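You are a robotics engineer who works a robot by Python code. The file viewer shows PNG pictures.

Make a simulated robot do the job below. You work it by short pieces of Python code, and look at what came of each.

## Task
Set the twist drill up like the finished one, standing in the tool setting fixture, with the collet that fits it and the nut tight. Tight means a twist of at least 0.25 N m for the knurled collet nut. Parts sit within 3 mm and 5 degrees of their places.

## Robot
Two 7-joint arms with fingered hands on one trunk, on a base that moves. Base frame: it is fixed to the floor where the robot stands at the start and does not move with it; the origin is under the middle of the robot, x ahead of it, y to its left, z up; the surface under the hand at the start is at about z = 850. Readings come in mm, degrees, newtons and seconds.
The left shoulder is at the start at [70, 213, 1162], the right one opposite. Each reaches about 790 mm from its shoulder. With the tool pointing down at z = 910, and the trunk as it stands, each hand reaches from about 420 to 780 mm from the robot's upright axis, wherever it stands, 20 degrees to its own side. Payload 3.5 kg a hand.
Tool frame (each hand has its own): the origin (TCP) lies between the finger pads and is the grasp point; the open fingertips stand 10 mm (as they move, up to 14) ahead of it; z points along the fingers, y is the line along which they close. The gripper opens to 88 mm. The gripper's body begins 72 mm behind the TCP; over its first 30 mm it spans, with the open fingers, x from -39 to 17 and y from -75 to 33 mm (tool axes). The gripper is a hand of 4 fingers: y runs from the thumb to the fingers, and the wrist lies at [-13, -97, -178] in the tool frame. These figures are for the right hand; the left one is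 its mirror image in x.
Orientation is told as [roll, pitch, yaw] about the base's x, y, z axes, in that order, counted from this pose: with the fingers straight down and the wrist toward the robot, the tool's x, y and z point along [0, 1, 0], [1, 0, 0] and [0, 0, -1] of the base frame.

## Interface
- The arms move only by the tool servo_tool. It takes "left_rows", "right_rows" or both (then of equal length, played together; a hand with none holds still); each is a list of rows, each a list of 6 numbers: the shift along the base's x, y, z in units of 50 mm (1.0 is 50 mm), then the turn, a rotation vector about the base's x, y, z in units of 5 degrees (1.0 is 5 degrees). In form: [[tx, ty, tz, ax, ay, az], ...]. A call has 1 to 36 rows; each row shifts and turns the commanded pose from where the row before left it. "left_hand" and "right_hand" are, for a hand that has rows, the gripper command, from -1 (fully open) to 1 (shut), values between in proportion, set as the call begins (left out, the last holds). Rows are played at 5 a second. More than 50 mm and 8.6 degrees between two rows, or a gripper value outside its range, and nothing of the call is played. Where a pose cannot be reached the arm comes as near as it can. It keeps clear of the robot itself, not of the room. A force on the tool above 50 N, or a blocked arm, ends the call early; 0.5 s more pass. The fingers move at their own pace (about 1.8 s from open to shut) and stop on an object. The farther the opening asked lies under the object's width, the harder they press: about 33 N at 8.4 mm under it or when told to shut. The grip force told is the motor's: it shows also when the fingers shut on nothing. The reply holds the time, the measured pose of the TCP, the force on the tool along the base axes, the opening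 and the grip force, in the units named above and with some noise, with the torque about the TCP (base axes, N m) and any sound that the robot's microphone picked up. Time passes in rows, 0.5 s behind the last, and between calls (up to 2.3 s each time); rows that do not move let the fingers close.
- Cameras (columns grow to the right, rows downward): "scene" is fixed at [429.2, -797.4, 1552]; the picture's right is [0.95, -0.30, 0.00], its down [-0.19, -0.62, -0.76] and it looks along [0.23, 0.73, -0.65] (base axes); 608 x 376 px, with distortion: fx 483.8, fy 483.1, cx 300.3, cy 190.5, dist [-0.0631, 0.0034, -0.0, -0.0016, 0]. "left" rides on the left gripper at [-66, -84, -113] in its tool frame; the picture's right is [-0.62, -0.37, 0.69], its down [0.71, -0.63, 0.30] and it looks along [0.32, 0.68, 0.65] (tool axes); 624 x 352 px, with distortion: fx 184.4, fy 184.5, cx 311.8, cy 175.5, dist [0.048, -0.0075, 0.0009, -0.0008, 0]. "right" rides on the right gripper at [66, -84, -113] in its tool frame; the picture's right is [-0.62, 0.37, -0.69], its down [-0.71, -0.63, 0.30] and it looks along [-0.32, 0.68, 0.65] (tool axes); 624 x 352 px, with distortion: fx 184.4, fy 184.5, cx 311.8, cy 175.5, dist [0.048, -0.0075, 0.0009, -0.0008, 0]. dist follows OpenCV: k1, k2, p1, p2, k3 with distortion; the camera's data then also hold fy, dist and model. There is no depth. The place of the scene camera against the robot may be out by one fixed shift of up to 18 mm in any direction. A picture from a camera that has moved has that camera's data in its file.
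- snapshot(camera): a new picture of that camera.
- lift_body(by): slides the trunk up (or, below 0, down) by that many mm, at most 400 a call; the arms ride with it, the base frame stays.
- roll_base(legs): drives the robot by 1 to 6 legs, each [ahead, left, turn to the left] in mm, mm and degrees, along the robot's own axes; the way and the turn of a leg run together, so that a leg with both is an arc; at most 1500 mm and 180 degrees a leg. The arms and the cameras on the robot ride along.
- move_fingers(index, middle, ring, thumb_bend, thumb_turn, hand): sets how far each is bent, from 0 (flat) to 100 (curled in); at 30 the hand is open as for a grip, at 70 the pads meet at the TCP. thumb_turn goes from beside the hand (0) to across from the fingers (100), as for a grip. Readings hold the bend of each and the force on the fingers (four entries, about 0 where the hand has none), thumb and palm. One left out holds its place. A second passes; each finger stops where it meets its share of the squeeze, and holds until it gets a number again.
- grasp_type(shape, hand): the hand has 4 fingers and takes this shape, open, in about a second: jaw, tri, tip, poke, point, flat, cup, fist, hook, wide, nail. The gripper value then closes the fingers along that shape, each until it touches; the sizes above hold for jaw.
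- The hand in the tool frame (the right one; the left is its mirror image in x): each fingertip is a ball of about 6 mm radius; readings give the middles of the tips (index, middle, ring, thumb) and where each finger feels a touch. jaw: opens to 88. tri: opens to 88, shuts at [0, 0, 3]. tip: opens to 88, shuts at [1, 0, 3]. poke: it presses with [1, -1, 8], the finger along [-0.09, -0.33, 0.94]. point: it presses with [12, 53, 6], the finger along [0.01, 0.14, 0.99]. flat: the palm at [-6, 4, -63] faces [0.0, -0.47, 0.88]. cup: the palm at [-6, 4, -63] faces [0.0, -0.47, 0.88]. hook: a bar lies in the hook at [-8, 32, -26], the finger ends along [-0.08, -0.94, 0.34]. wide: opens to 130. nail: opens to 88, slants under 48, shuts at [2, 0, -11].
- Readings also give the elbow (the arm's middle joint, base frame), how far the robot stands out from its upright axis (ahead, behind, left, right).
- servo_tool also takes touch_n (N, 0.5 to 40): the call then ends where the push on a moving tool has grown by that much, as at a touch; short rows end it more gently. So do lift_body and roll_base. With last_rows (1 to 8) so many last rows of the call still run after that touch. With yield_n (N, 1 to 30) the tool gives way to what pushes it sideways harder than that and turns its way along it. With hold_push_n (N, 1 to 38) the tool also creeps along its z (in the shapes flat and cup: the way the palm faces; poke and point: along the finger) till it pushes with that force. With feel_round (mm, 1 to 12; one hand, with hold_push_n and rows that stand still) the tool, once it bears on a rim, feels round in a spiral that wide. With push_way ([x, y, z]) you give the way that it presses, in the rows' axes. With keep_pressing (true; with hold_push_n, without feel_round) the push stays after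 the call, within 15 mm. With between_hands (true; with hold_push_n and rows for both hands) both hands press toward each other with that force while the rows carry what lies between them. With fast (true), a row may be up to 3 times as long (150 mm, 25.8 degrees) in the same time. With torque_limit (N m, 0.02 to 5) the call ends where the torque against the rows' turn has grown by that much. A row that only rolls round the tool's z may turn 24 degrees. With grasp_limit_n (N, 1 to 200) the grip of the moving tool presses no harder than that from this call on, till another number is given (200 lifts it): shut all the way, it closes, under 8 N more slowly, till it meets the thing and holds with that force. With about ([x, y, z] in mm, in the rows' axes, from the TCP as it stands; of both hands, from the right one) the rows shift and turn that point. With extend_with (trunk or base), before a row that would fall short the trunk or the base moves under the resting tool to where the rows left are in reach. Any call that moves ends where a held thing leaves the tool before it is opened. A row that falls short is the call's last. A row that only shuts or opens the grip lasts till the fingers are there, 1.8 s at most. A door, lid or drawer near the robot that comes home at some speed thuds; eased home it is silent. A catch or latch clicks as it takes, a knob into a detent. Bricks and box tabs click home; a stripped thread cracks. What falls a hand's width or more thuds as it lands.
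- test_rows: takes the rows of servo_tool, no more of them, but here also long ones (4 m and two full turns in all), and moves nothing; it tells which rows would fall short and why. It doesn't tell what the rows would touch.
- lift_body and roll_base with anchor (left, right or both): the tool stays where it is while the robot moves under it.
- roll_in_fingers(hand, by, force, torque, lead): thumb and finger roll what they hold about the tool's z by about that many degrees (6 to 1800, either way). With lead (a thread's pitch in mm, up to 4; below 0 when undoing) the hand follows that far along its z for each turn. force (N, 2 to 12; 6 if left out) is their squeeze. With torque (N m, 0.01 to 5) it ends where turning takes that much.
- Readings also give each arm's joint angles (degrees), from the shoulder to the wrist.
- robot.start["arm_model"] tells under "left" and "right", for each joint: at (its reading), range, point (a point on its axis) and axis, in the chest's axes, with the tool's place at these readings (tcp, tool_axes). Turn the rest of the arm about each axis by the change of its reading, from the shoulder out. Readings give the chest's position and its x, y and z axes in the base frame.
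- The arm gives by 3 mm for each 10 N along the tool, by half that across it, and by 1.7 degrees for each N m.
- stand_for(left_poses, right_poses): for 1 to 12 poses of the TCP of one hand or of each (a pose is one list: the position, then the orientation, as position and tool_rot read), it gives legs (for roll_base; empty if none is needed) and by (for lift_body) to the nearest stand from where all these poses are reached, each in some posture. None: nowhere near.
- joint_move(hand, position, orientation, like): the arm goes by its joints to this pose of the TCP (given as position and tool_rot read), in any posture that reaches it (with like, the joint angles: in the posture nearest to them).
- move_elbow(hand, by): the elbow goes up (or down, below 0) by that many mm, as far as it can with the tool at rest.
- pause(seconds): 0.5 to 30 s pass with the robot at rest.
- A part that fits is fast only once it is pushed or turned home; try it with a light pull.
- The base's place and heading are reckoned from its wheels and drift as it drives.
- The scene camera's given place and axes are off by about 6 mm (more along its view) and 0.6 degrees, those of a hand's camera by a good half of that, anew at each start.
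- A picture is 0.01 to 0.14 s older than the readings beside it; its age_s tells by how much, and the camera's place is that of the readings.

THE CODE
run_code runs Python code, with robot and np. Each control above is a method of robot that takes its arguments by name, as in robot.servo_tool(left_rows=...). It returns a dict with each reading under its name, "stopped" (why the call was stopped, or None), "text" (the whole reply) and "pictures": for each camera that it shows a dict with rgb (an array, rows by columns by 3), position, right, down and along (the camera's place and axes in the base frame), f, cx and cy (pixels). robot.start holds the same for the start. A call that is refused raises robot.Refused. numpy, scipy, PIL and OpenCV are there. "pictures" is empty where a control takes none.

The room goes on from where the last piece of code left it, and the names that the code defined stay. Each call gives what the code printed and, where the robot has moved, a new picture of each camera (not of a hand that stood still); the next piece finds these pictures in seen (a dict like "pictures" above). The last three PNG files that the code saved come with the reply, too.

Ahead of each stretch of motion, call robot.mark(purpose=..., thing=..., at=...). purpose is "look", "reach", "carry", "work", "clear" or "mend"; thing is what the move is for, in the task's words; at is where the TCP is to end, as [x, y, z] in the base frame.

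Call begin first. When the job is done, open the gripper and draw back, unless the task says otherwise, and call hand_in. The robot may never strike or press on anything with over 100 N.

Request:
begin()

```text
The code runs in /workdir/runs/start0.
time_s: 0.0
left_position: [507.6, -17.9, 1193.6]
left_tool_rot: [0.2, 0.0, -0.1]
left_force: [-0.3, 0.1, 0.6]
left_ft_torque: [-0.02, 0.03, 0.02]
left_width: 87.4
left_grip_force: 0.0
left_shape: jaw
left_bend: [30.0, 30.0, 30.0, 30.0, 97.0]
left_finger forces: [0.1, 0.1, 0.1, 0.0, 0.0, 0.0]
left_fingertips: [[-4.4, 48.8, 1.8], [8.8, 49.8, 3.1], [23.3, 49.4, -0.2], [0.5, -49.9, 1.4]]
left_joint angles: [152.3, -1.6, 58.4, 84.0, 60.2, -28.3, -4.0]
left_elbow: [218.9, 180.9, 1414.7]
right_position: [376.9, -418.9, 1097.6]
right_tool_rot: [0.1, 0.1, 0.0]
right_force: [-0.5, -0.2, -0.7]
right_ft_torque: [-0.01, -0.02, 0.0]
right_width: 87.6
right_grip_force: 0.0
right_shape: jaw
right_bend: [30.0, 30.0, 30.0, 30.0, 97.0]
right_finger forces: [0.1, 0.0, 0.0, 0.1, 0.1, 0.0]
right_fingertips: [[4.9, 48.9, 2.4], [-9.0, 49.6, 3.4], [-23.3, 50.1, 0.0], [-0.1, -50.3, 1.2]]
right_joint angles: [169.8, 3.0, -58.4, 124.6, -39.9, -18.8, -33.8]
right_elbow: [137.5, -254.1, 1448.3]
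trunk travel left (down, up): [-725.0, 115.0]
robot x, y, heading: [-1.2, 2.7, -0.1]
stands out: [573.0, 265.0, 274.0, 481.0]
chest position: [2.1, -0.7, 1161.2]
chest axes: [[1.0, 0.0, -0.0023], [0.0, 1.0, 0.0013], [0.0023, -0.0013, 1.0]]
at 0 s; pictures: scene, right, left
```

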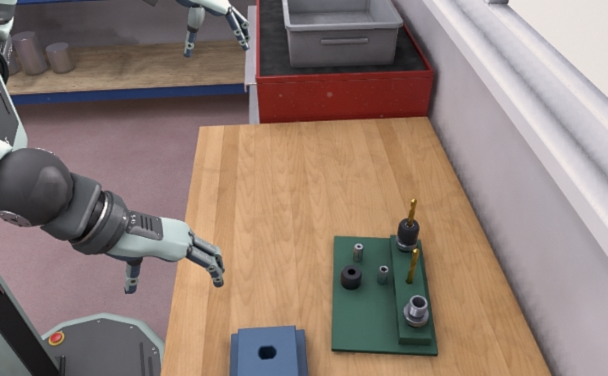

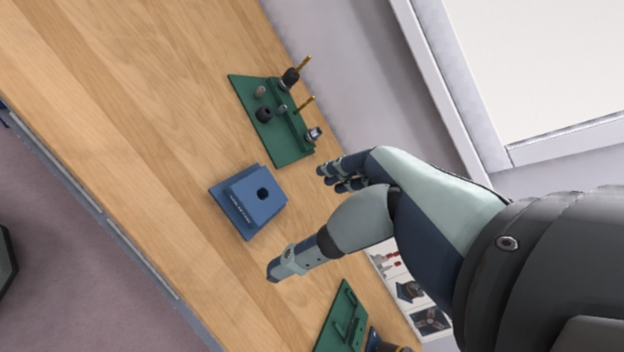

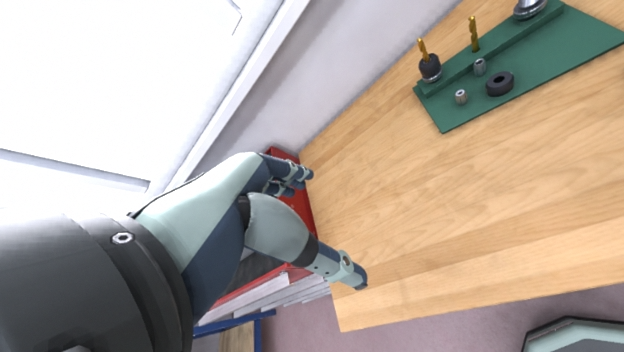

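```python
import cv2, numpy as np
from PIL import Image
st = robot.start
print(st.keys())
P = st['pictures']
for k,v in P.items():
    print(k, {a:(b if a!='rgb' else b.shape) for a,b in v.items()})
def crop(pic, box, s, name):
    im = Image.fromarray(pic['rgb']).crop(box)
    im = im.resize((im.width*s, im.height*s), Image.BICUBIC)
    im.save(name)
crop(P['scene'], (310,180,460,370), 6, 'a.png')
crop(P['right'], (190,40,350,250), 5, 'b.png')
crop(P['left'], (400,0,624,140), 5, 'c.png')
print(st['arm_model'])
```

```text
dict_keys(['stopped', 'text', 'time_s', 'left_position', 'left_tool_rot', 'left_force', 'left_ft_torque', 'left_width', 'left_grip_force', 'left_shape', 'left_bend', 'left_finger forces', 'left_fingertips', 'left_joint angles', 'left_elbow', 'right_position', 'right_tool_rot', 'right_force', 'right_ft_torque', 'right_width', 'right_grip_force', 'right_shape', 'right_bend', 'right_finger forces', 'right_fingertips', 'right_joint angles', 'right_elbow', 'trunk travel left (down, up)', 'robot x, y, heading', 'stands out', 'chest position', 'chest axes', 'pictures', 'arm_model'])
scene {'position': array([ 429.2, -797.4, 1552. ]), 'right': array([ 0.9549, -0.297 ,  0.    ]), 'down': array([-0.1931, -0.621 , -0.7596]), 'along': array([ 0.2256,  0.7254, -0.6504]), 'f': 483.8, 'cx': 300.3, 'cy': 190.5, 'fy': 483.1, 'dist': array([-0.0631,  0.0034, -0.    , -0.0016,  0.    ]), 'model': 'radial', 'age_s': 0.041, 'rgb': (376, 608, 3)}
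right {'position': array([ 291.5, -353. , 1211.4]), 'right': array([ 0.3676, -0.6208,  0.6924]), 'down': array([-0.6312, -0.7134, -0.3045]), 'along': array([ 0.683 , -0.325 , -0.6541]), 'f': 184.4, 'cx': 311.8, 'cy': 175.5, 'fy': 184.5, 'dist': array([ 0.048 , -0.0075,  0.0009, -0.0008,  0.    ]), 'model': 'radial', 'age_s': 0.046, 'rgb': (352, 624, 3)}
left {'position': array([ 424.5,  -83.7, 1308. ]), 'right': array([-0.368 , -0.6179, -0.6947]), 'down': array([-0.631 ,  0.7148, -0.3015]), 'along': array([ 0.683 ,  0.3274, -0.653 ]), 'f': 184.4, 'cx': 311.8, 'cy': 175.5, 'fy': 184.5, 'dist': array([ 0.048 , -0.0075,  0.0009, -0.0008,  0.    ]), 'model': 'radial', 'age_s': 0.049, 'rgb': (352, 624, 3)}
{'left': {'at': [152.26, -1.59, 58.38, 83.98, 60.21, -28.27, -4.0], 'range': [[-66.0, 170.0], [-23.0, 147.0], [-147.0, 147.0], [2.0, 144.0], [-84.0, 84.0], [-115.0, 115.0], [-172.0, 172.0]], 'point': [[67.3, 146.9, 0.1], [67.3, 214.4, 0.0], [108.3, 212.0, 78.5], [217.1, 181.9, 253.8], [339.8, -4.6, 242.8], [405.5, -2.3, 212.7], [438.8, -2.3, 168.9]], 'axis': [[0.0, -1.0, 0.0013], [-0.8862, 0.0006, 0.4634], [-0.4632, 0.0267, -0.8859], [0.7614, 0.5235, -0.3824], [0.4131, 0.0627, 0.9085], [0.0554, -0.9975, 0.0437], [-0.605, 0.0013, 0.7963]], 'slides': [False, False, False, False, False, False, False], 'tcp': [503.1, -15.2, 35.3], 'tool_axes': [[0.0002, 1.0, -0.0014], [1.0, -0.0002, 0.0039], [0.0039, -0.0014, -1.0]]}, 'right': {'at': [169.83, 2.99, -58.43, 124.64, -39.88, -18.79, -33.8], 'range': [[-66.0, 170.0], [-23.0, 147.0], [-147.0, 147.0], [2.0, 144.0], [-84.0, 84.0], [-115.0, 115.0], [-172.0, 172.0]], 'point': [[67.3, -143.9, 0.5], [67.3, -211.4, 0.6], [82.7, -215.9, 87.6], [133.4, -251.0, 286.9], [216.5, -415.0, 159.9], [273.3, -428.0, 117.1], [306.6, -428.1, 73.2]], 'axis':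 [[0.0, -1.0, 0.0013], [0.9847, -0.0002, -0.1742], [0.174, -0.0508, 0.9834], [0.8437, 0.5226, -0.1223], [-0.4318, 0.5255, -0.7331], [-0.4431, -0.8315, -0.3351], [0.6047, -0.0012, -0.7964]], 'slides': [False, False, False, False, False, False, False], 'tcp': [370.8, -415.7, -60.4], 'tool_axes': [[0.0, 1.0, -0.0015], [1.0, 0.0, 0.0036], [0.0036, -0.0015, -1.0]]}}
at 0 s; pictures: a.png, b.png, c.png
```

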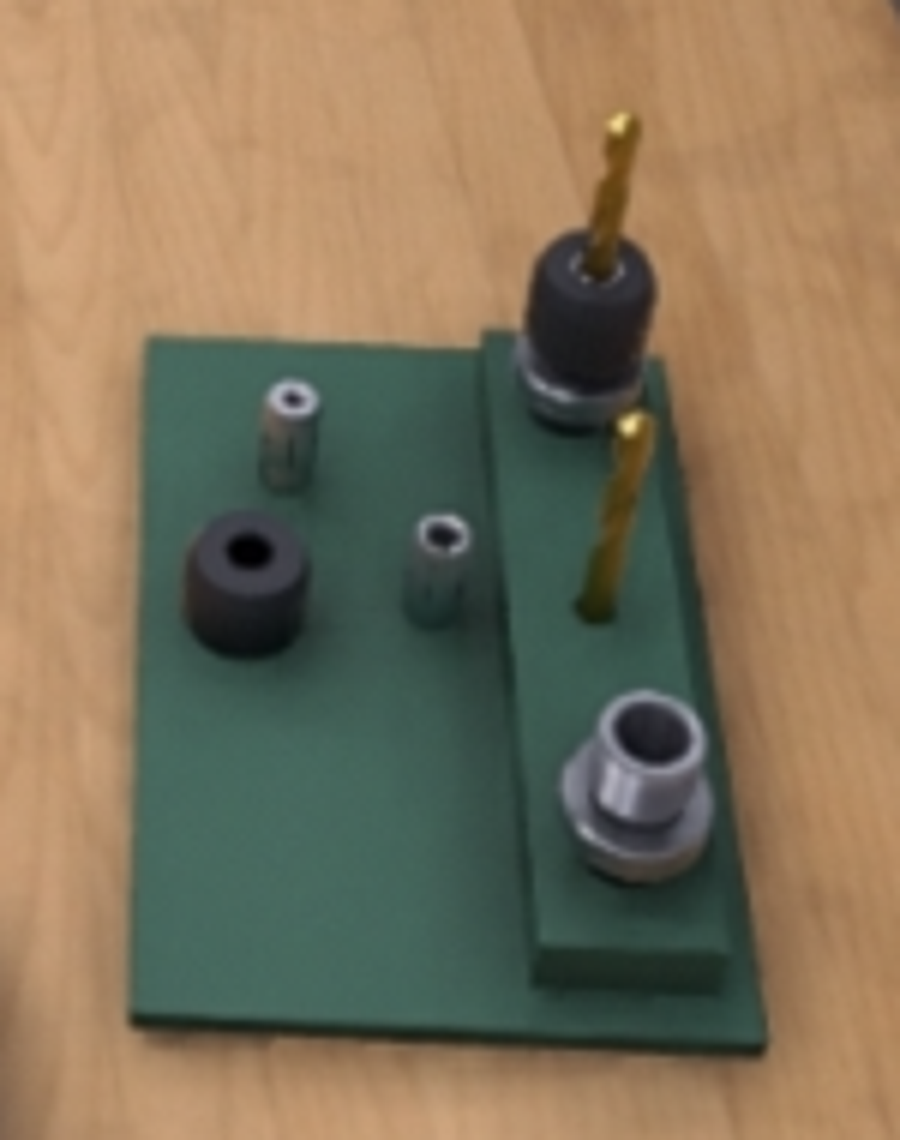

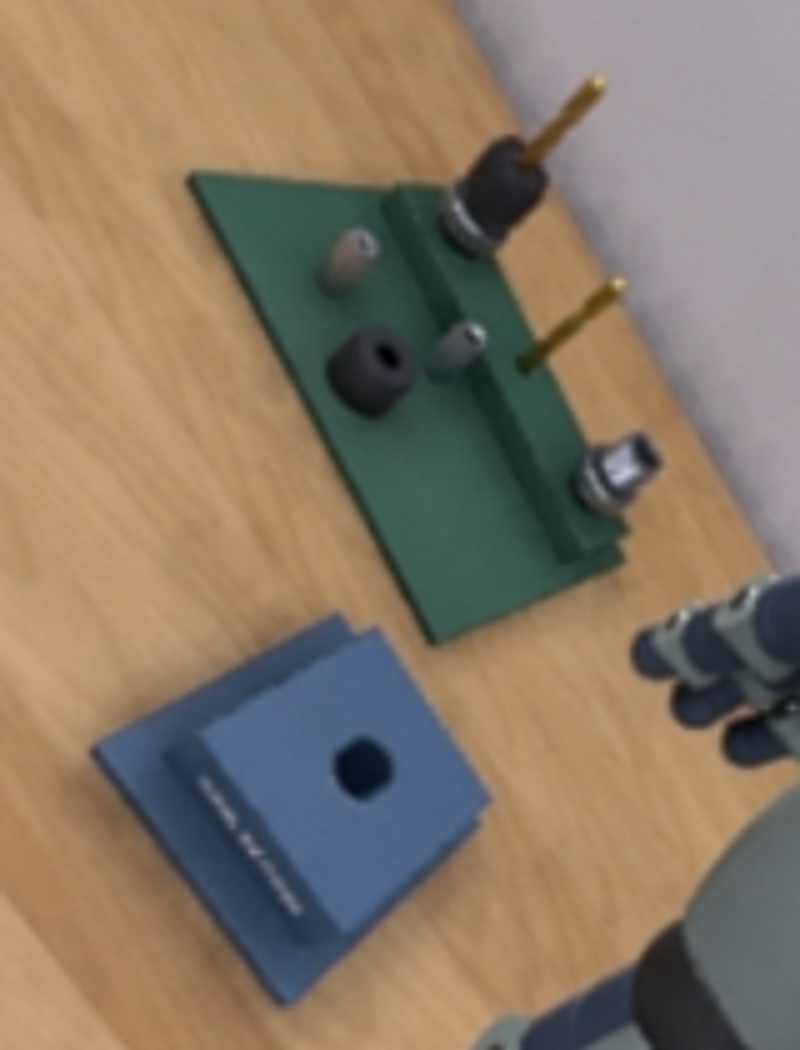

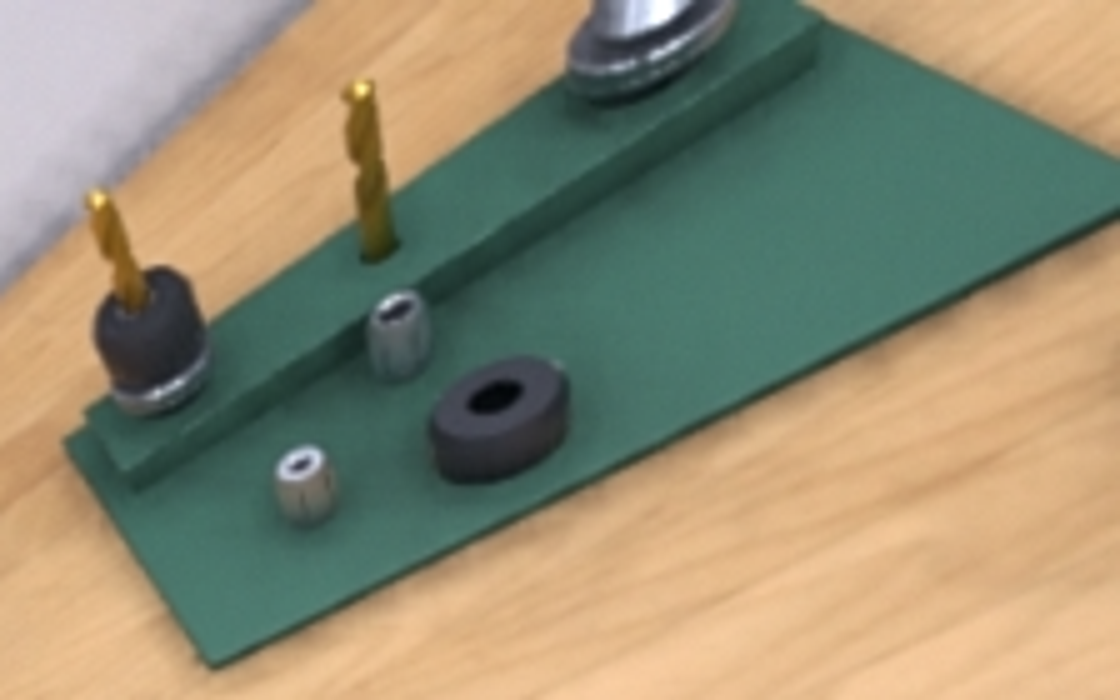

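```python
crop(P['right'], (300,220,470,352), 7, 'a.png')
crop(P['scene'], (215,310,325,376), 9, 'b.png')
crop(P['right'], (235,175,290,220), 16, 'c.png')
```

```text
at 0 s; pictures: a.png, b.png, c.png
```

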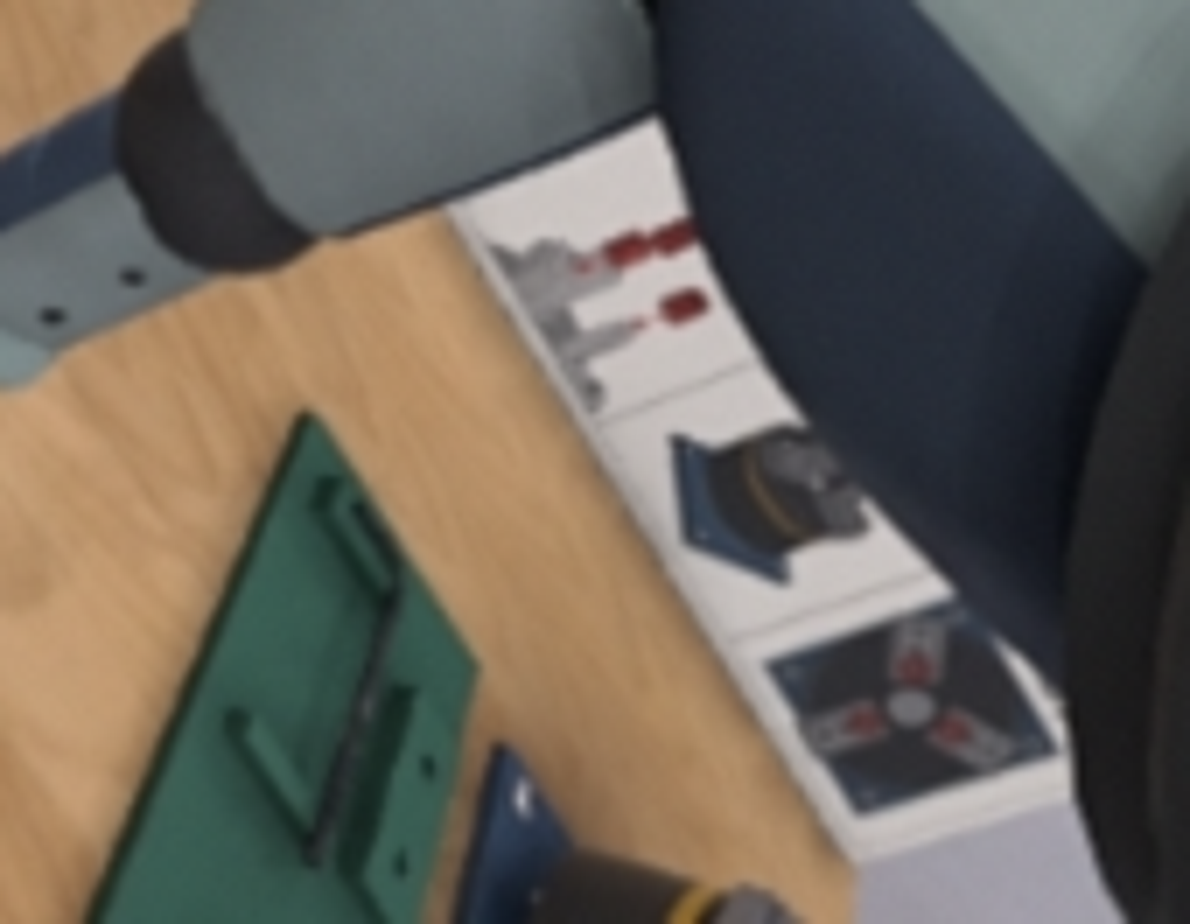

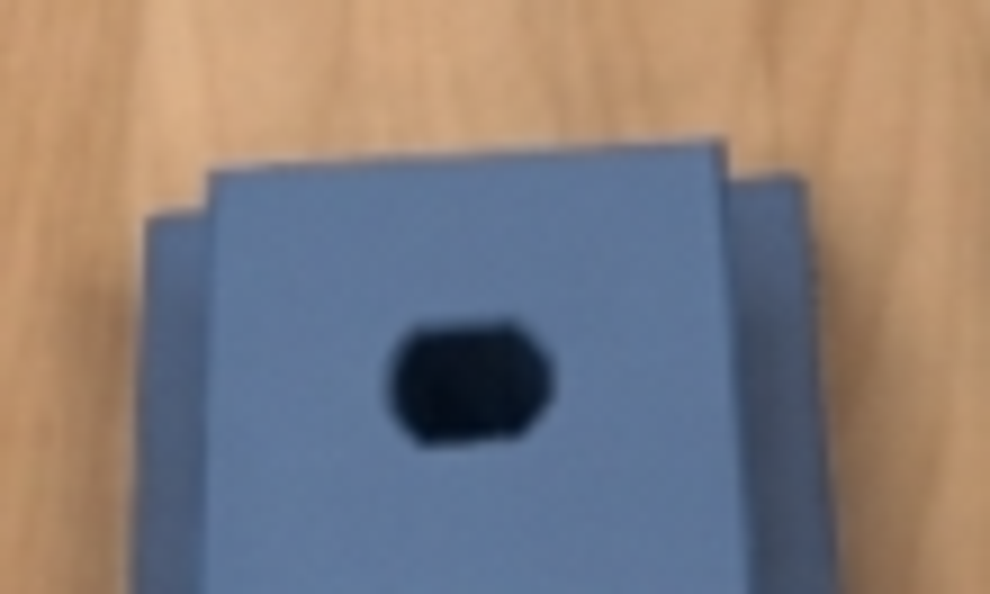

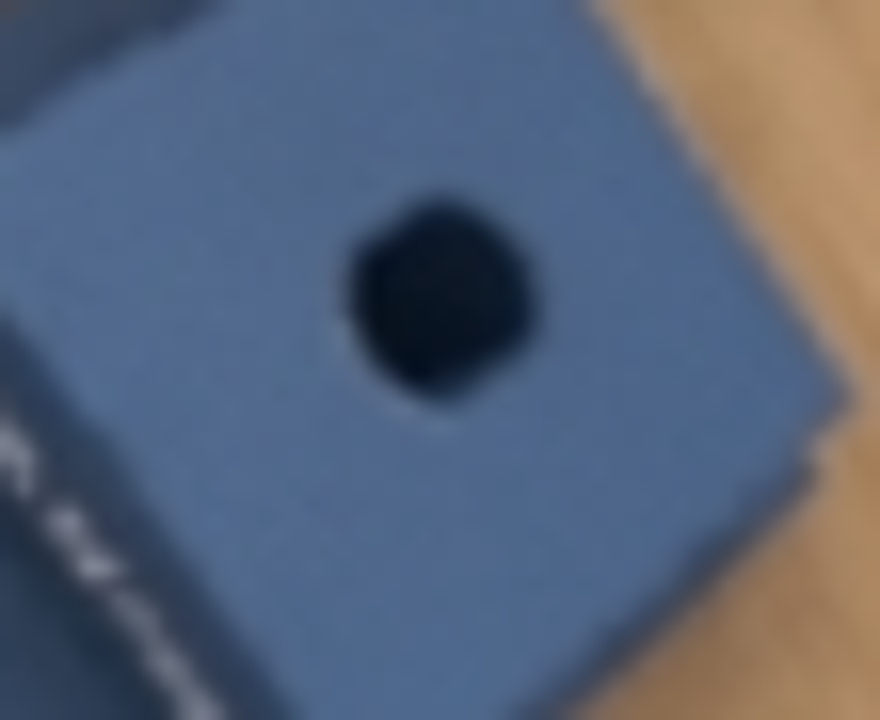

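```python
def snap_avg(cam, n=8):
    ims=[];p=None
    for i in range(n):
        r=robot.snapshot(camera=cam)
        p=r['pictures'][cam]; ims.append(p['rgb'].astype(float))
    q=dict(p); q['rgb']=np.clip(np.mean(ims,0)+0.5,0,255).astype(np.uint8); q['f32']=np.mean(ims,0)
    return q
A0={c:snap_avg(c,8) for c in ['scene','left','right']}
def Kmat(p): return np.array([[p['f'],0,p['cx']],[0,p.get('fy',p['f']),p['cy']],[0,0,1.]])
def Rm(p): return np.array([p['right'],p['down'],p['along']])
def ray(p,uv):
    x=cv2.undistortPoints(np.array([[uv]],float),Kmat(p),np.array(p['dist'],float))[0,0]
    d=Rm(p).T@np.array([x[0],x[1],1.]); return np.array(p['position'],float), d/np.linalg.norm(d)
def proj(p,X):
    X=np.atleast_2d(np.array(X,float)); c=(X-p['position'])@Rm(p).T
    x=c[:,0]/c[:,2]; y=c[:,1]/c[:,2]; k1,k2,p1,p2,k3=p['dist']; r2=x*x+y*y
    s=1+k1*r2+k2*r2**2+k3*r2**3
    xd=x*s+2*p1*x*y+p2*(r2+2*x*x); yd=y*s+p1*(r2+2*y*y)+2*p2*x*y
    return np.stack([xd*p['f']+p['cx'], yd*p.get('fy',p['f'])+p['cy']],1)
def tri(obs):
    A=np.zeros((3,3));b=np.zeros(3)
    for p,uv in obs:
        o,d=ray(p,uv); M=np.eye(3)-np.outer(d,d); A+=M; b+=M@o
    X=np.linalg.solve(A,b)
    return X,[np.round(proj(p,X)[0]-uv,1).tolist() for p,uv in obs]
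def onz(p,uv,z):
    o,d=ray(p,uv); return o+d*(z-o[2])/d[2]
def cropg(pic, box, s, name, step=10, pts=None, gam=1.0):
    x0,y0,x1,y1=box
    im=pic['rgb'][y0:y1,x0:x1]
    if gam!=1.0: im=(255*(im/255.)**gam).astype(np.uint8)
    im=cv2.resize(im,None,fx=s,fy=s,interpolation=cv2.INTER_CUBIC).copy()
    if step:
      for x in range((x0//step+1)*step,x1,step):
        X=int((x-x0+.5)*s); cv2.line(im,(X,0),(X,8),(255,255,0),1); cv2.putText(im,str(x),(X-12,20),0,0.4,(255,255,0),1)
      for y in range((y0//step+1)*step,y1,step):
        Y=int((y-y0+.5)*s); cv2.line(im,(0,Y),(8,Y),(255,255,0),1); cv2.putText(im,str(y),(10,Y+4),0,0.4,(255,255,0),1)
    if pts is not None:
        for u,v in pts: cv2.circle(im,(int((u-x0+.5)*s),int((v-y0+.5)*s)),1,(255,0,0),-1)
    Image.fromarray(im).save(name)
def px(box,s,X,Y): return np.array([box[0]+X/s-.5, box[1]+Y/s-.5])
cropg(A0['scene'],(325,190,445,365),7,'a.png',gam=0.8)
cropg(A0['right'],(220,45,330,175),9,'b.png',gam=0.8)
cropg(A0['left'],(405,0,624,140),6,'c.png',gam=0.8)
print(robot.snapshot(camera='scene')['time_s'])
```

```text
Traceback (most recent call last):
  File "code3", line 46, in <module>
    print(robot.snapshot(camera='scene')['time_s'])
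          ~~~~~~~~~~~~~~~~~~~~~~~~~~~~~~^^^^^^^^^^
KeyError: 'time_s'
at 0 s; pictures: a.png, b.png, c.png
```

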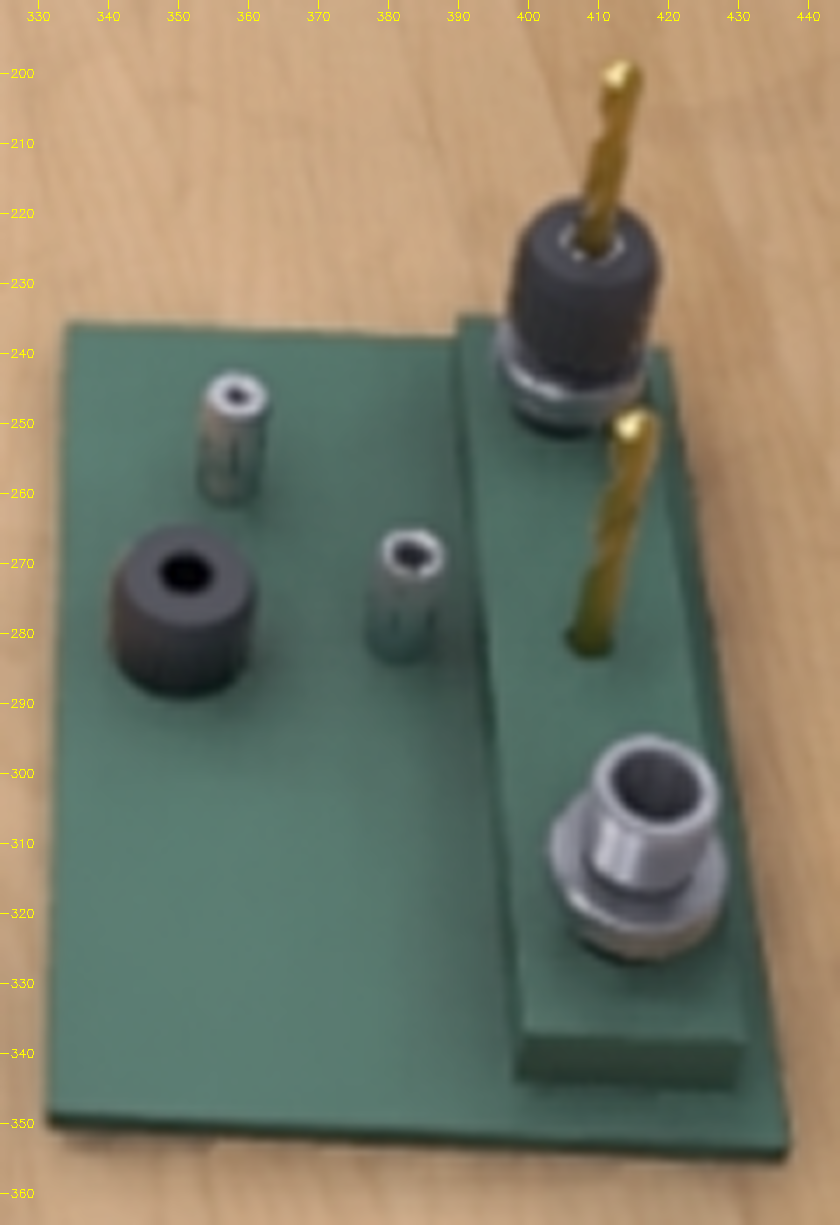

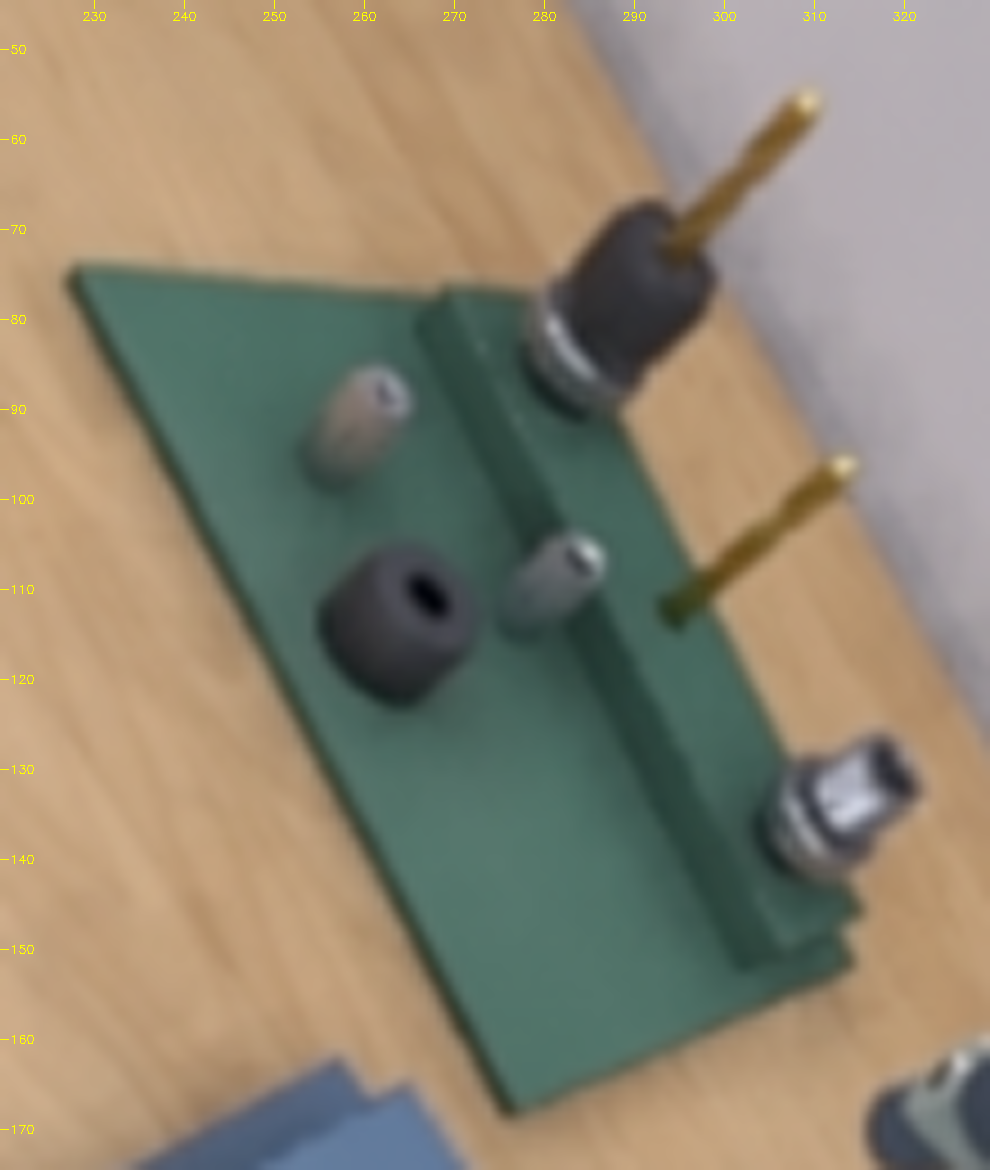

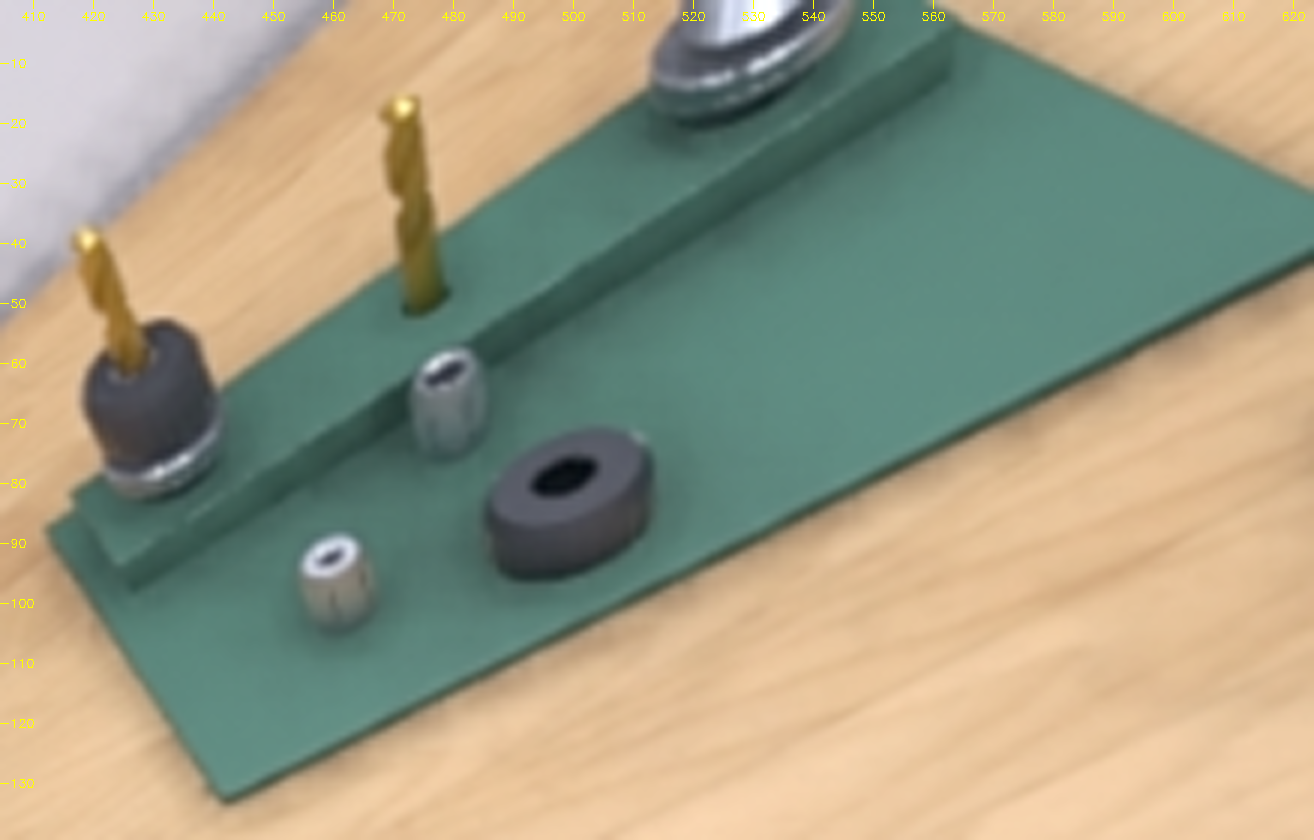

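```python
S=lambda X,Y: px((325,190),7,X,Y)
Rr=lambda X,Y: px((220,45),9,X,Y)
L=lambda X,Y: px((405,0),6,X,Y)
F={
'colA':dict(scene=S(237,396),right=Rr(385,392),left=L(331,557)),
'colB':dict(scene=S(411,554),right=Rr(580,558),left=L(445,372)),
'nut':dict(scene=S(186,572),right=Rr(427,596),left=L(564,476)),
'drilltip':dict(scene=S(633,420),right=Rr(846,463),left=L(401,103)),
'drillbase':dict(scene=S(590,640),right=Rr(674,614),left=L(426,300)),
'fintip':dict(scene=S(622,70),right=Rr(809,100),left=L(88,237)),
'finnut':dict(scene=S(592,240),right=Rr(678,250),left=L(132,362)),
'holdtop':dict(scene=S(656,785),right=Rr(893,768)),
'trayNL':dict(scene=S(66,323),right=Rr(76,264),left=L(226,794)),
'trayNR':dict(scene=S(48,1110),right=Rr(514,1104)),
'trayFR':dict(scene=S(790,1147),right=Rr(857,958)),
'trayFL':dict(scene=S(668,348),left=L(46,530)),
'railNL':dict(scene=S(458,315),right=Rr(446,287),left=L(120,562)),
'railNR':dict(scene=S(522,1031),right=Rr(785,950),left=L(957,27)),
'railFR':dict(scene=S(746,1040),right=Rr(864,905)),
'fixhole':dict(scene=px((215,310),9,471,381),right=px((235,175),16,443,300)),
'fixFL':dict(scene=px((215,310),9,723,142),right=px((190,40),5,380,629)),
'fixNL':dict(scene=px((215,310),9,210,173),right=px((190,40),5,200,735)),
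}
for k,o in F.items():
    X,res=tri([(A0[c],uv) for c,uv in o.items()])
    s=f"{k:10s} {np.round(X,1)} {res}"
    if 'left' in o and 'right' in o:
        X2,res2=tri([(A0[c],o[c]) for c in ['left','right']]); s+=f"  LR {np.round(X2,1)}"
    print(s)
```

```text
colA       [ 695.5 -266.3  899.3] [[-4.5, 7.9], [-0.7, -4.3], [-4.0, -3.2]]  LR [ 694.  -271.   889.4]
colB       [ 716.  -328.7  900. ] [[-4.7, 8.2], [-0.7, -3.9], [-3.8, -3.5]]  LR [ 715.3 -334.2  889.7]
nut        [ 663.2 -311.3  892.2] [[-5.1, 8.2], [-0.8, -4.5], [-4.3, -3.7]]  LR [ 662.2 -317.   880.9]
drilltip   [ 750.9 -357.9  967.6] [[-4.5, 8.8], [-0.5, -3.6], [-4.3, -3.9]]  LR [ 748.9 -362.9  959.6]
drillbase  [ 752.4 -357.9  887.3] [[-4.6, 8.4], [-0.8, -3.5], [-3.5, -3.7]]  LR [ 752.3 -363.8  876.8]
fintip     [ 781.  -284.3 1003.9] [[-3.7, 8.7], [-0.3, -3.8], [-4.3, -3.4]]  LR [ 777.9 -288.3  997. ]
finnut     [ 782.3 -284.2  946.5] [[-3.6, 8.3], [-0.7, -3.8], [-3.5, -3.3]]  LR [ 781.9 -288.8  937.4]
holdtop    [ 726.8 -432.7  940.4] [[-2.3, 7.5], [1.2, -4.4]]
trayNL     [ 675.8 -196.5  863.2] [[-4.3, 7.4], [-0.8, -4.8], [-3.7, -2.8]]  LR [ 674.3 -200.3  852.2]
trayNR     [ 589.5 -425.5  868.5] [[-3.9, 6.8], [1.3, -4.7]]
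trayFR     [ 745.3 -485.5  869. ] [[-2.7, 6.7], [0.9, -3.5]]
trayFL     [ 831.7 -252.   866.9] [[-4.8, 4.9], [-4.6, -2.2]]
railNL     [ 770.3 -246.2  884.9] [[-3.9, 8.1], [-0.4, -4.2], [-3.2, -2.5]]  LR [ 770.6 -250.8  873.7]
railNR     [ 687.8 -451.3  886.5] [[-5.8, 8.8], [-1.5, -3.6], [-3.6, -5.8]]  LR [ 688.2 -459.7  874.5]
railFR     [ 739.2 -468.8  890. ] [[-2.5, 6.8], [0.9, -3.6]]
fixhole    [ 485.2 -426.5  911.9] [[-5.6, 7.0], [2.0, -6.5]]
fixFL      [ 538.3 -395.7  910. ] [[-4.5, 7.4], [1.7, -6.1]]
fixNL      [ 452.3 -375.7  912.2] [[-5.8, 6.8], [2.6, -7.5]]
at 0 s; pictures: none, as the robot has not moved
```

```python
from scipy.spatial.transform import Rotation as Rot
R0=np.array([[0,1,0],[1,0,0],[0,0,-1.]]).T
def Rtool(rpy): return Rot.from_euler('xyz',rpy,degrees=True).as_matrix()@R0
def tips(r,h): return np.array(r[h+'_position'])+np.array(r[h+'_fingertips'])@Rtool(r[h+'_tool_rot']).T
tr=tips(st,'right'); tl=tips(st,'left')
print(tr,tl)
for h in ['right','left']:
    p=A0[h]; R=Rtool(st[h+'_tool_rot'])
    print(h,R.T@(p['position']-np.array(st[h+'_position'])), np.round(Rm(p)@R,4))
def circ(p,C,r,n=40):
    C=np.array(C,float); d=C-p['position']; d/=np.linalg.norm(d); a=np.cross(d,[0,0,1.]); a/=np.linalg.norm(a); b=np.cross(d,a)
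    t=np.linspace(0,2*np.pi,n,endpoint=False)
    return proj(p,C+r*(np.outer(np.cos(t),a)+np.outer(np.sin(t),b)))
cropg(A0['right'],(255,150,375,295),7,'a.png',pts=np.vstack([circ(A0['right'],t,6) for t in tr]),gam=0.7)
cropg(A0['left'],(270,150,385,300),7,'b.png',pts=np.vstack([circ(A0['left'],t,6) for t in tl]),gam=0.7)
cropg(A0['scene'],(110,0,270,310),4,'c.png',pts=np.vstack([circ(A0['scene'],t,6,16) for t in list(tr)+list(tl)]),gam=0.7)
```

```text
[[ 425.79575167 -413.99581868 1095.12321285]
 [ 426.49396293 -427.89405218 1094.09773414]
 [ 426.99985272 -442.19996451 1097.47189296]
 [ 326.59798192 -418.99790545 1096.48761914]] [[ 556.39225724  -22.37885535 1191.7846521 ]
 [ 557.41530183   -9.17616337 1190.53073662]
 [ 557.04058944    5.31290521 1193.88133096]
 [ 457.70095719  -17.30802502 1192.20175385]]
right [  66.09825755  -85.5984883  -113.53558539] [[-0.6196  0.3664 -0.6941]
 [-0.7139 -0.6307  0.3044]
 [-0.3261  0.6841  0.6523]]
left [ -65.54520429  -82.98503083 -114.62949382] [[-0.621  -0.3669  0.6925]
 [ 0.7126 -0.6322  0.304 ]
 [ 0.3263  0.6824  0.6541]]
at 0 s; pictures: a.png, b.png, c.png
```

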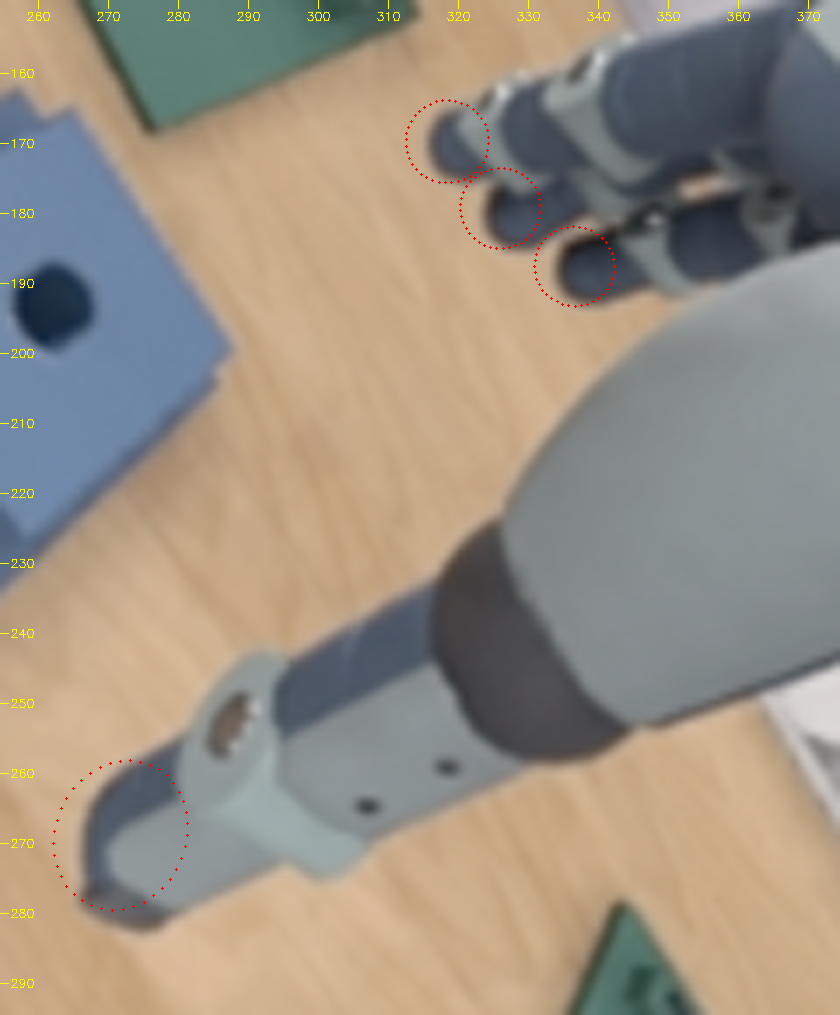

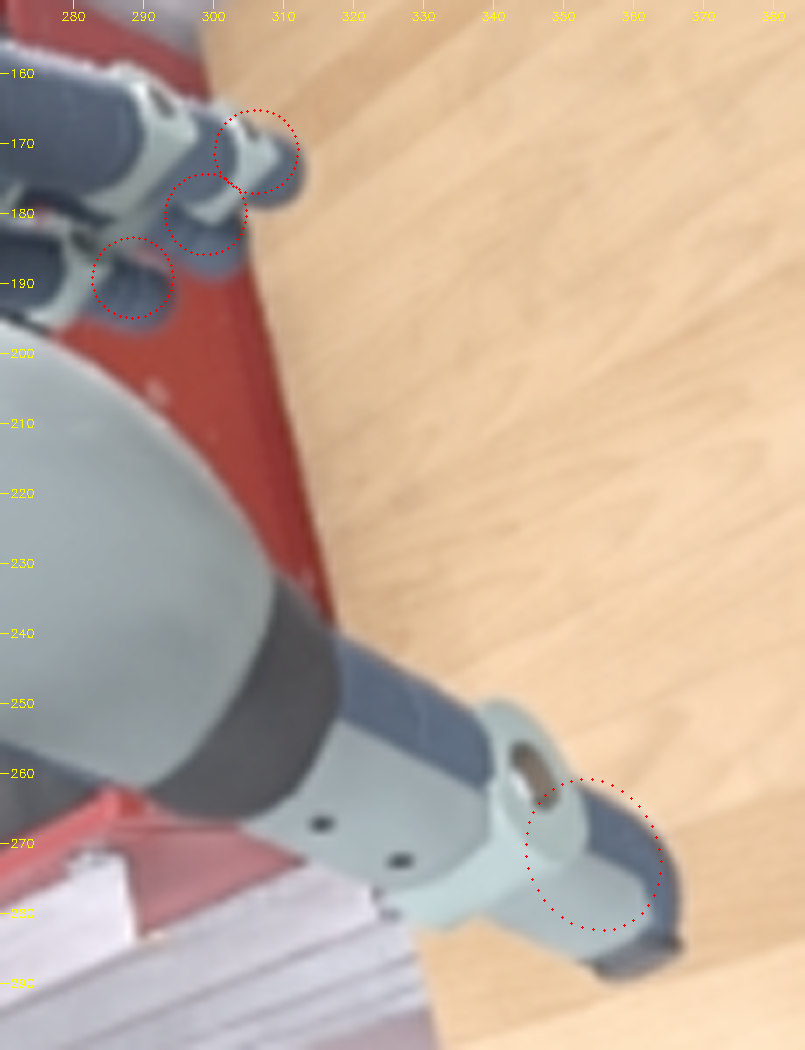

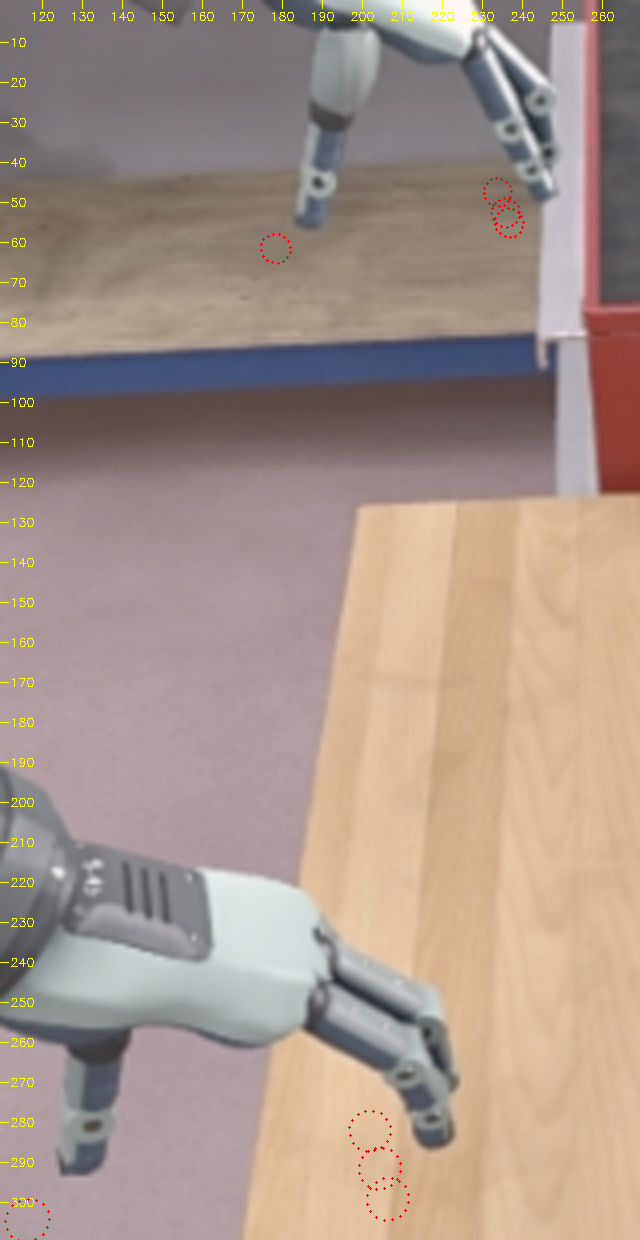

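```python
from scipy.optimize import least_squares
def corr(p,x,cam):
    # x: dpos (camera axes), drot (camera axes, deg)
    q=dict(p); R=Rm(p)
    q['position']=np.array(p['position'])+R.T@x[:3]
    R2=Rot.from_rotvec(np.radians(x[3:6])).as_matrix()@R
    q['right'],q['down'],q['along']=R2
    return q
a=lambda X,Y: px((255,150),7,X,Y); b=lambda X,Y: px((270,150),7,X,Y); c=lambda X,Y: px((110,0),4,X,Y)
known=[(A0['right'],'right',tr[0],a(467,145),1.),(A0['right'],'right',tr[1],a(524,212),1.),(A0['right'],'right',tr[2],a(595,267),1.),(A0['right'],'right',tr[3],a(147,840),2.),
 (A0['left'],'left',tl[0],b(269,172),1.),(A0['left'],'left',tl[1],b(212,243),1.),(A0['left'],'left',tl[2],b(137,297),1.),(A0['left'],'left',tl[3],b(617,893),2.),
 (A0['scene'],'scene',tr[2],c(433,1128),1.),(A0['scene'],'scene',tr[3],c(83,1152),1.),(A0['scene'],'scene',tl[0],c(543,188),1.),(A0['scene'],'scene',tl[3],c(310,214),1.)]
OBS=[(k,A0[cn],cn,uv,0.5) for k,o in F.items() for cn,uv in o.items()]
CI={'scene':0,'right':1,'left':2}
def BA(OBS,known,extra=None):
    names=sorted({o[0] for o in OBS})
    X0=[tri([(o[1],o[3]) for o in OBS if o[0]==n])[0] for n in names]
    sig=np.array([[10,10,12,.4,.4,.4],[2.5,2.5,3,.25,.25,.25],[2.5,2.5,3,.25,.25,.25]]).ravel()
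    def f(x):
        C=x[:18].reshape(3,6); X=dict(zip(names,x[18:].reshape(-1,3))); r=[x[:18]/sig]
        for n,p,cn,uv,s in OBS: r.append((proj(corr(p,C[CI[cn]],cn),X[n])[0]-uv)/s)
        for p,cn,Xk,uv,s in known: r.append((proj(corr(p,C[CI[cn]],cn),Xk)[0]-uv)/s)
        if extra: r.append(extra(X))
        return np.concatenate(r)
    s=least_squares(f,np.r_[np.zeros(18),np.ravel(X0)],loss='soft_l1')
    return s.x[:18].reshape(3,6),dict(zip(names,s.x[18:].reshape(-1,3))),s
def extra0(X):
    return np.array([X['trayNL'][2]-X['trayNR'][2],X['trayNL'][2]-X['trayFL'][2],X['trayNL'][2]-X['trayFR'][2],X['colA'][2]-X['colB'][2],X['railNL'][2]-X['railNR'][2],X['railNL'][2]-X['drillbase'][2]])/1.0
C,X,sol=BA(OBS,known,extra0)
np.set_printoptions(suppress=True,precision=2,linewidth=160)
print(C, sol.cost)
for k,v in X.items(): print(k,v)
print(sol.fun[18:])
sc=corr(A0['scene'],C[0],'scene'); rc=corr(A0['right'],C[1],'right'); lc=corr(A0['left'],C[2],'left')
for uv in [(199.5,126),(162,370),(428,117),(552,375)]: print(onz(sc,uv,850))
for uv in [(340,332),(623,278)]: print(onz(lc,uv,850))
```

```text
[[ -7.83  11.85 -13.61   0.56   0.27  -0.06]
 [ -2.21  -0.38  -0.45  -0.06   0.22  -0.14]
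 [ -2.03  -2.92  -0.35  -0.11  -0.22   0.28]] 14.909266507880243
colA [ 691.76 -270.71  893.62]
colB [ 713.18 -333.42  893.67]
drillbase [ 750.4  -362.81  880.02]
drilltip [ 748.15 -362.28  962.28]
finnut [ 778.7  -287.82  941.39]
fintip [ 776.99 -287.67  999.66]
fixFL [ 531.79 -399.79  897.5 ]
fixNL [ 445.23 -379.3   897.06]
fixhole [ 478.76 -431.43  897.27]
holdtop [ 721.52 -436.95  929.68]
nut [ 659.99 -316.18  885.82]
railFR [ 734.69 -474.37  877.13]
railNL [ 766.65 -250.23  879.43]
railNR [ 686.38 -457.43  878.55]
trayFL [ 829.63 -260.18  856.47]
trayFR [ 740.8  -491.78  856.18]
trayNL [ 671.86 -200.42  856.4 ]
trayNR [ 583.18 -430.91  855.96]
[ 0.05 -0.07  0.12 -0.05  0.11  0.11  0.13 -0.02 -0.02 -0.06  0.13  0.12 -0.01  0.22  0.1  -0.39  0.07  0.06 -0.15  0.15  0.15 -0.02 -0.15 -0.04  0.13  0.34
 -0.53  0.15 -0.17  0.08 -0.25  0.57  0.11 -0.24 -0.39 -0.19  0.29  0.06 -0.5  -0.48  0.33 -0.11  0.01 -0.02 -0.01  0.04  0.35  0.34  0.04  0.17 -0.05  0.86
 -0.01 -0.82  0.45  1.19  0.06 -0.55  0.21  1.51 -0.1   0.21 -0.24 -0.07  0.11  0.5   0.54 -0.74  0.25  0.65 -0.11 -0.24 -1.49 -0.32 -0.11 -1.4   0.17 -0.45
 -0.21  1.42  0.01 -0.01 -0.    0.02 -0.14  0.23  0.09 -0.38 -0.2   0.23  0.08 -0.35  0.03  0.11 -0.55 -0.   -0.17  0.4   0.46 -0.22 -0.44  0.34  0.41 -0.98
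  0.61  0.28 -0.79 -0.36  0.16  0.43 -0.08 -0.35 -0.92 -0.63 -0.02 -0.8   0.44 -0.07  0.22 -0.05  0.88 -0.59]
[474.29 281.18 850.  ]
[ 318.47 -387.15  850.  ]
[1066.66  141.71  850.  ]
[ 897.06 -580.38  850.  ]
[476.6  287.92 850.  ]
[ 373.3  -154.74  850.  ]
at 0 s; pictures: none, as the robot has not moved
```

```python
AM=st['arm_model']['right']
ax=np.array(AM['axis']);pt=np.array(AM['point']);q0=np.array(AM['at']);rng=np.array(AM['range'])
def fk(q):
    R=np.eye(3);t=np.zeros(3);J=[]
    for i in range(7):
        J.append((R@pt[i]+t,R@ax[i]))
        Ri=Rot.from_rotvec(ax[i]/np.linalg.norm(ax[i])*np.radians(q[i]-q0[i])).as_matrix()
        t=t+R@(pt[i]-Ri@pt[i]);R=R@Ri
    return R@np.array(AM['tcp'])+t,R@np.array(AM['tool_axes']).T,J
def ik(p,R,qs,chest):
    def f(q):
        a,b,_=fk(q); m=(q-rng.mean(1))/(np.ptp(rng,axis=1)/2)
        return np.r_[a+chest-p,Rot.from_matrix(b@R.T).as_rotvec()*300,0.5*m**4]
    s=least_squares(f,np.clip(qs,rng[:,0]+.1,rng[:,1]-.1),bounds=(rng[:,0],rng[:,1]),max_nfev=60)
    return s.x,np.linalg.norm(s.fun[:6])
poses={'hold':([721,-437,922],[0,0,-21]),'hold up':([721,-437,985],[0,0,-21]),'hold y20':([721,-437,922],[0,0,20]),'fix':([479,-431,925],[0,0,-13]),'fix hi':([479,-431,1060],[0,0,-13]),
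'fix -60':([479,-431,940],[0,0,-60]),'fix 45':([479,-431,940],[0,0,45]),'fix 77':([479,-431,940],[0,0,77]),'col':([713,-333,890],[0,0,30]),'drill':([749,-362,945],[0,0,0]),'drill up':([749,-362,1040],[0,0,0]),'nut':([660,-316,880],[0,0,0])}
for d in [(80,0),(70,-60)]:
    print(d)
    for k,(p,r) in poses.items():
        q,e=ik(np.array(p,float),Rtool(r),[120,10,-50,80,-30,0,-30],np.array([2+d[0],d[1],1161.]))
        print(' ',k,np.round(q),round(e,1))
print(robot.stand_for(right_poses=[p+r for p,r in poses.values()]))
for z in (200,250,300): print(onz(sc,(166,350),z),onz(sc,(140,320),z), onz(lc,(523,340),z),onz(lc,(565,316),z))
```

```text
(80, 0)
  hold [118.  17. -17.  67.  -8. -12.   4.] 0.0
  hold up [125.  15. -21.  69. -10. -18.   6.] 0.0
  hold y20 [106.  31. -12.  41. -38. -31. -23.] 0.0
  fix [132.  10. -54. 125. -49.  19. -25.] 0.0
  fix hi [146.  -4. -69. 123. -57.  -3. -17.] 0.0
  fix -60 [144.   6. -24. 128.  14.  13.  39.] 0.0
  fix 45 [141.  32. -49. 101. -56. -26. -73.] 0.0
  fix 77 [136.  38. -39.  85. -57. -51. -88.] 0.0
  col [111.  21. -13.  61. -36. -20. -32.] 0.0
  drill [118.  15. -13.  63. -16. -17.  -8.] 0.0
  drill up [126.  10. -25.  60. -29. -26.   3.] 0.0
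  nut [124.  12. -13.  94. -13.   7. -13.] 0.0
(70, -60)
  hold [119.  11. -12.  72.  -1. -10.   7.] 0.0
  hold up [127.  12. -11.  73.   2. -17.   4.] 0.0
  hold y20 [111.  22. -17.  53. -36. -22. -20.] 0.0
  fix [136.   3. -43. 132. -38.  24. -19.] 0.0
  fix hi [154. -12. -56. 131. -46.  -1. -12.] 0.0
  fix -60 [146.  20.   3. 131.  46.  12.  46.] 0.0
  fix 45 [140.  23. -45. 111. -55. -17. -72.] 0.0
  fix 77 [138.  30. -35.  97. -52. -43. -90.] 0.0
  col [113.  16.  -7.  66. -27. -17. -33.] 0.0
  drill [119.  10.  -8.  66.  -9. -16.  -6.] 0.0
  drill up [129.   9.  -9.  65. -10. -27.  -5.] 0.0
  nut [124.   8.  -3.  95.  -4.   8.  -9.] 0.0
{'stopped': None, 'text': 'legs: [[75.0, -75.0, 0.0], [0.0, 0.0, 15.0]]\nby: 0.0', 'legs': [[75.0, -75.0, 0.0], [0.0, 0.0, 15.0]], 'by': 0.0, 'pictures': {}}
[246.33  71.53 200.  ] [174.97 207.52 200.  ] [264.51  81.95 200.  ] [275.97 -66.4  200.  ]
[252.62  38.84 250.  ] [183.89 169.8  250.  ] [271.82  74.45 250.  ] [282.76 -67.22 250.  ]
[258.91   6.15 300.  ] [192.82 132.08 300.  ] [279.13  66.95 300.  ] [289.55 -68.05 300.  ]
at 0 s; pictures: scene
```

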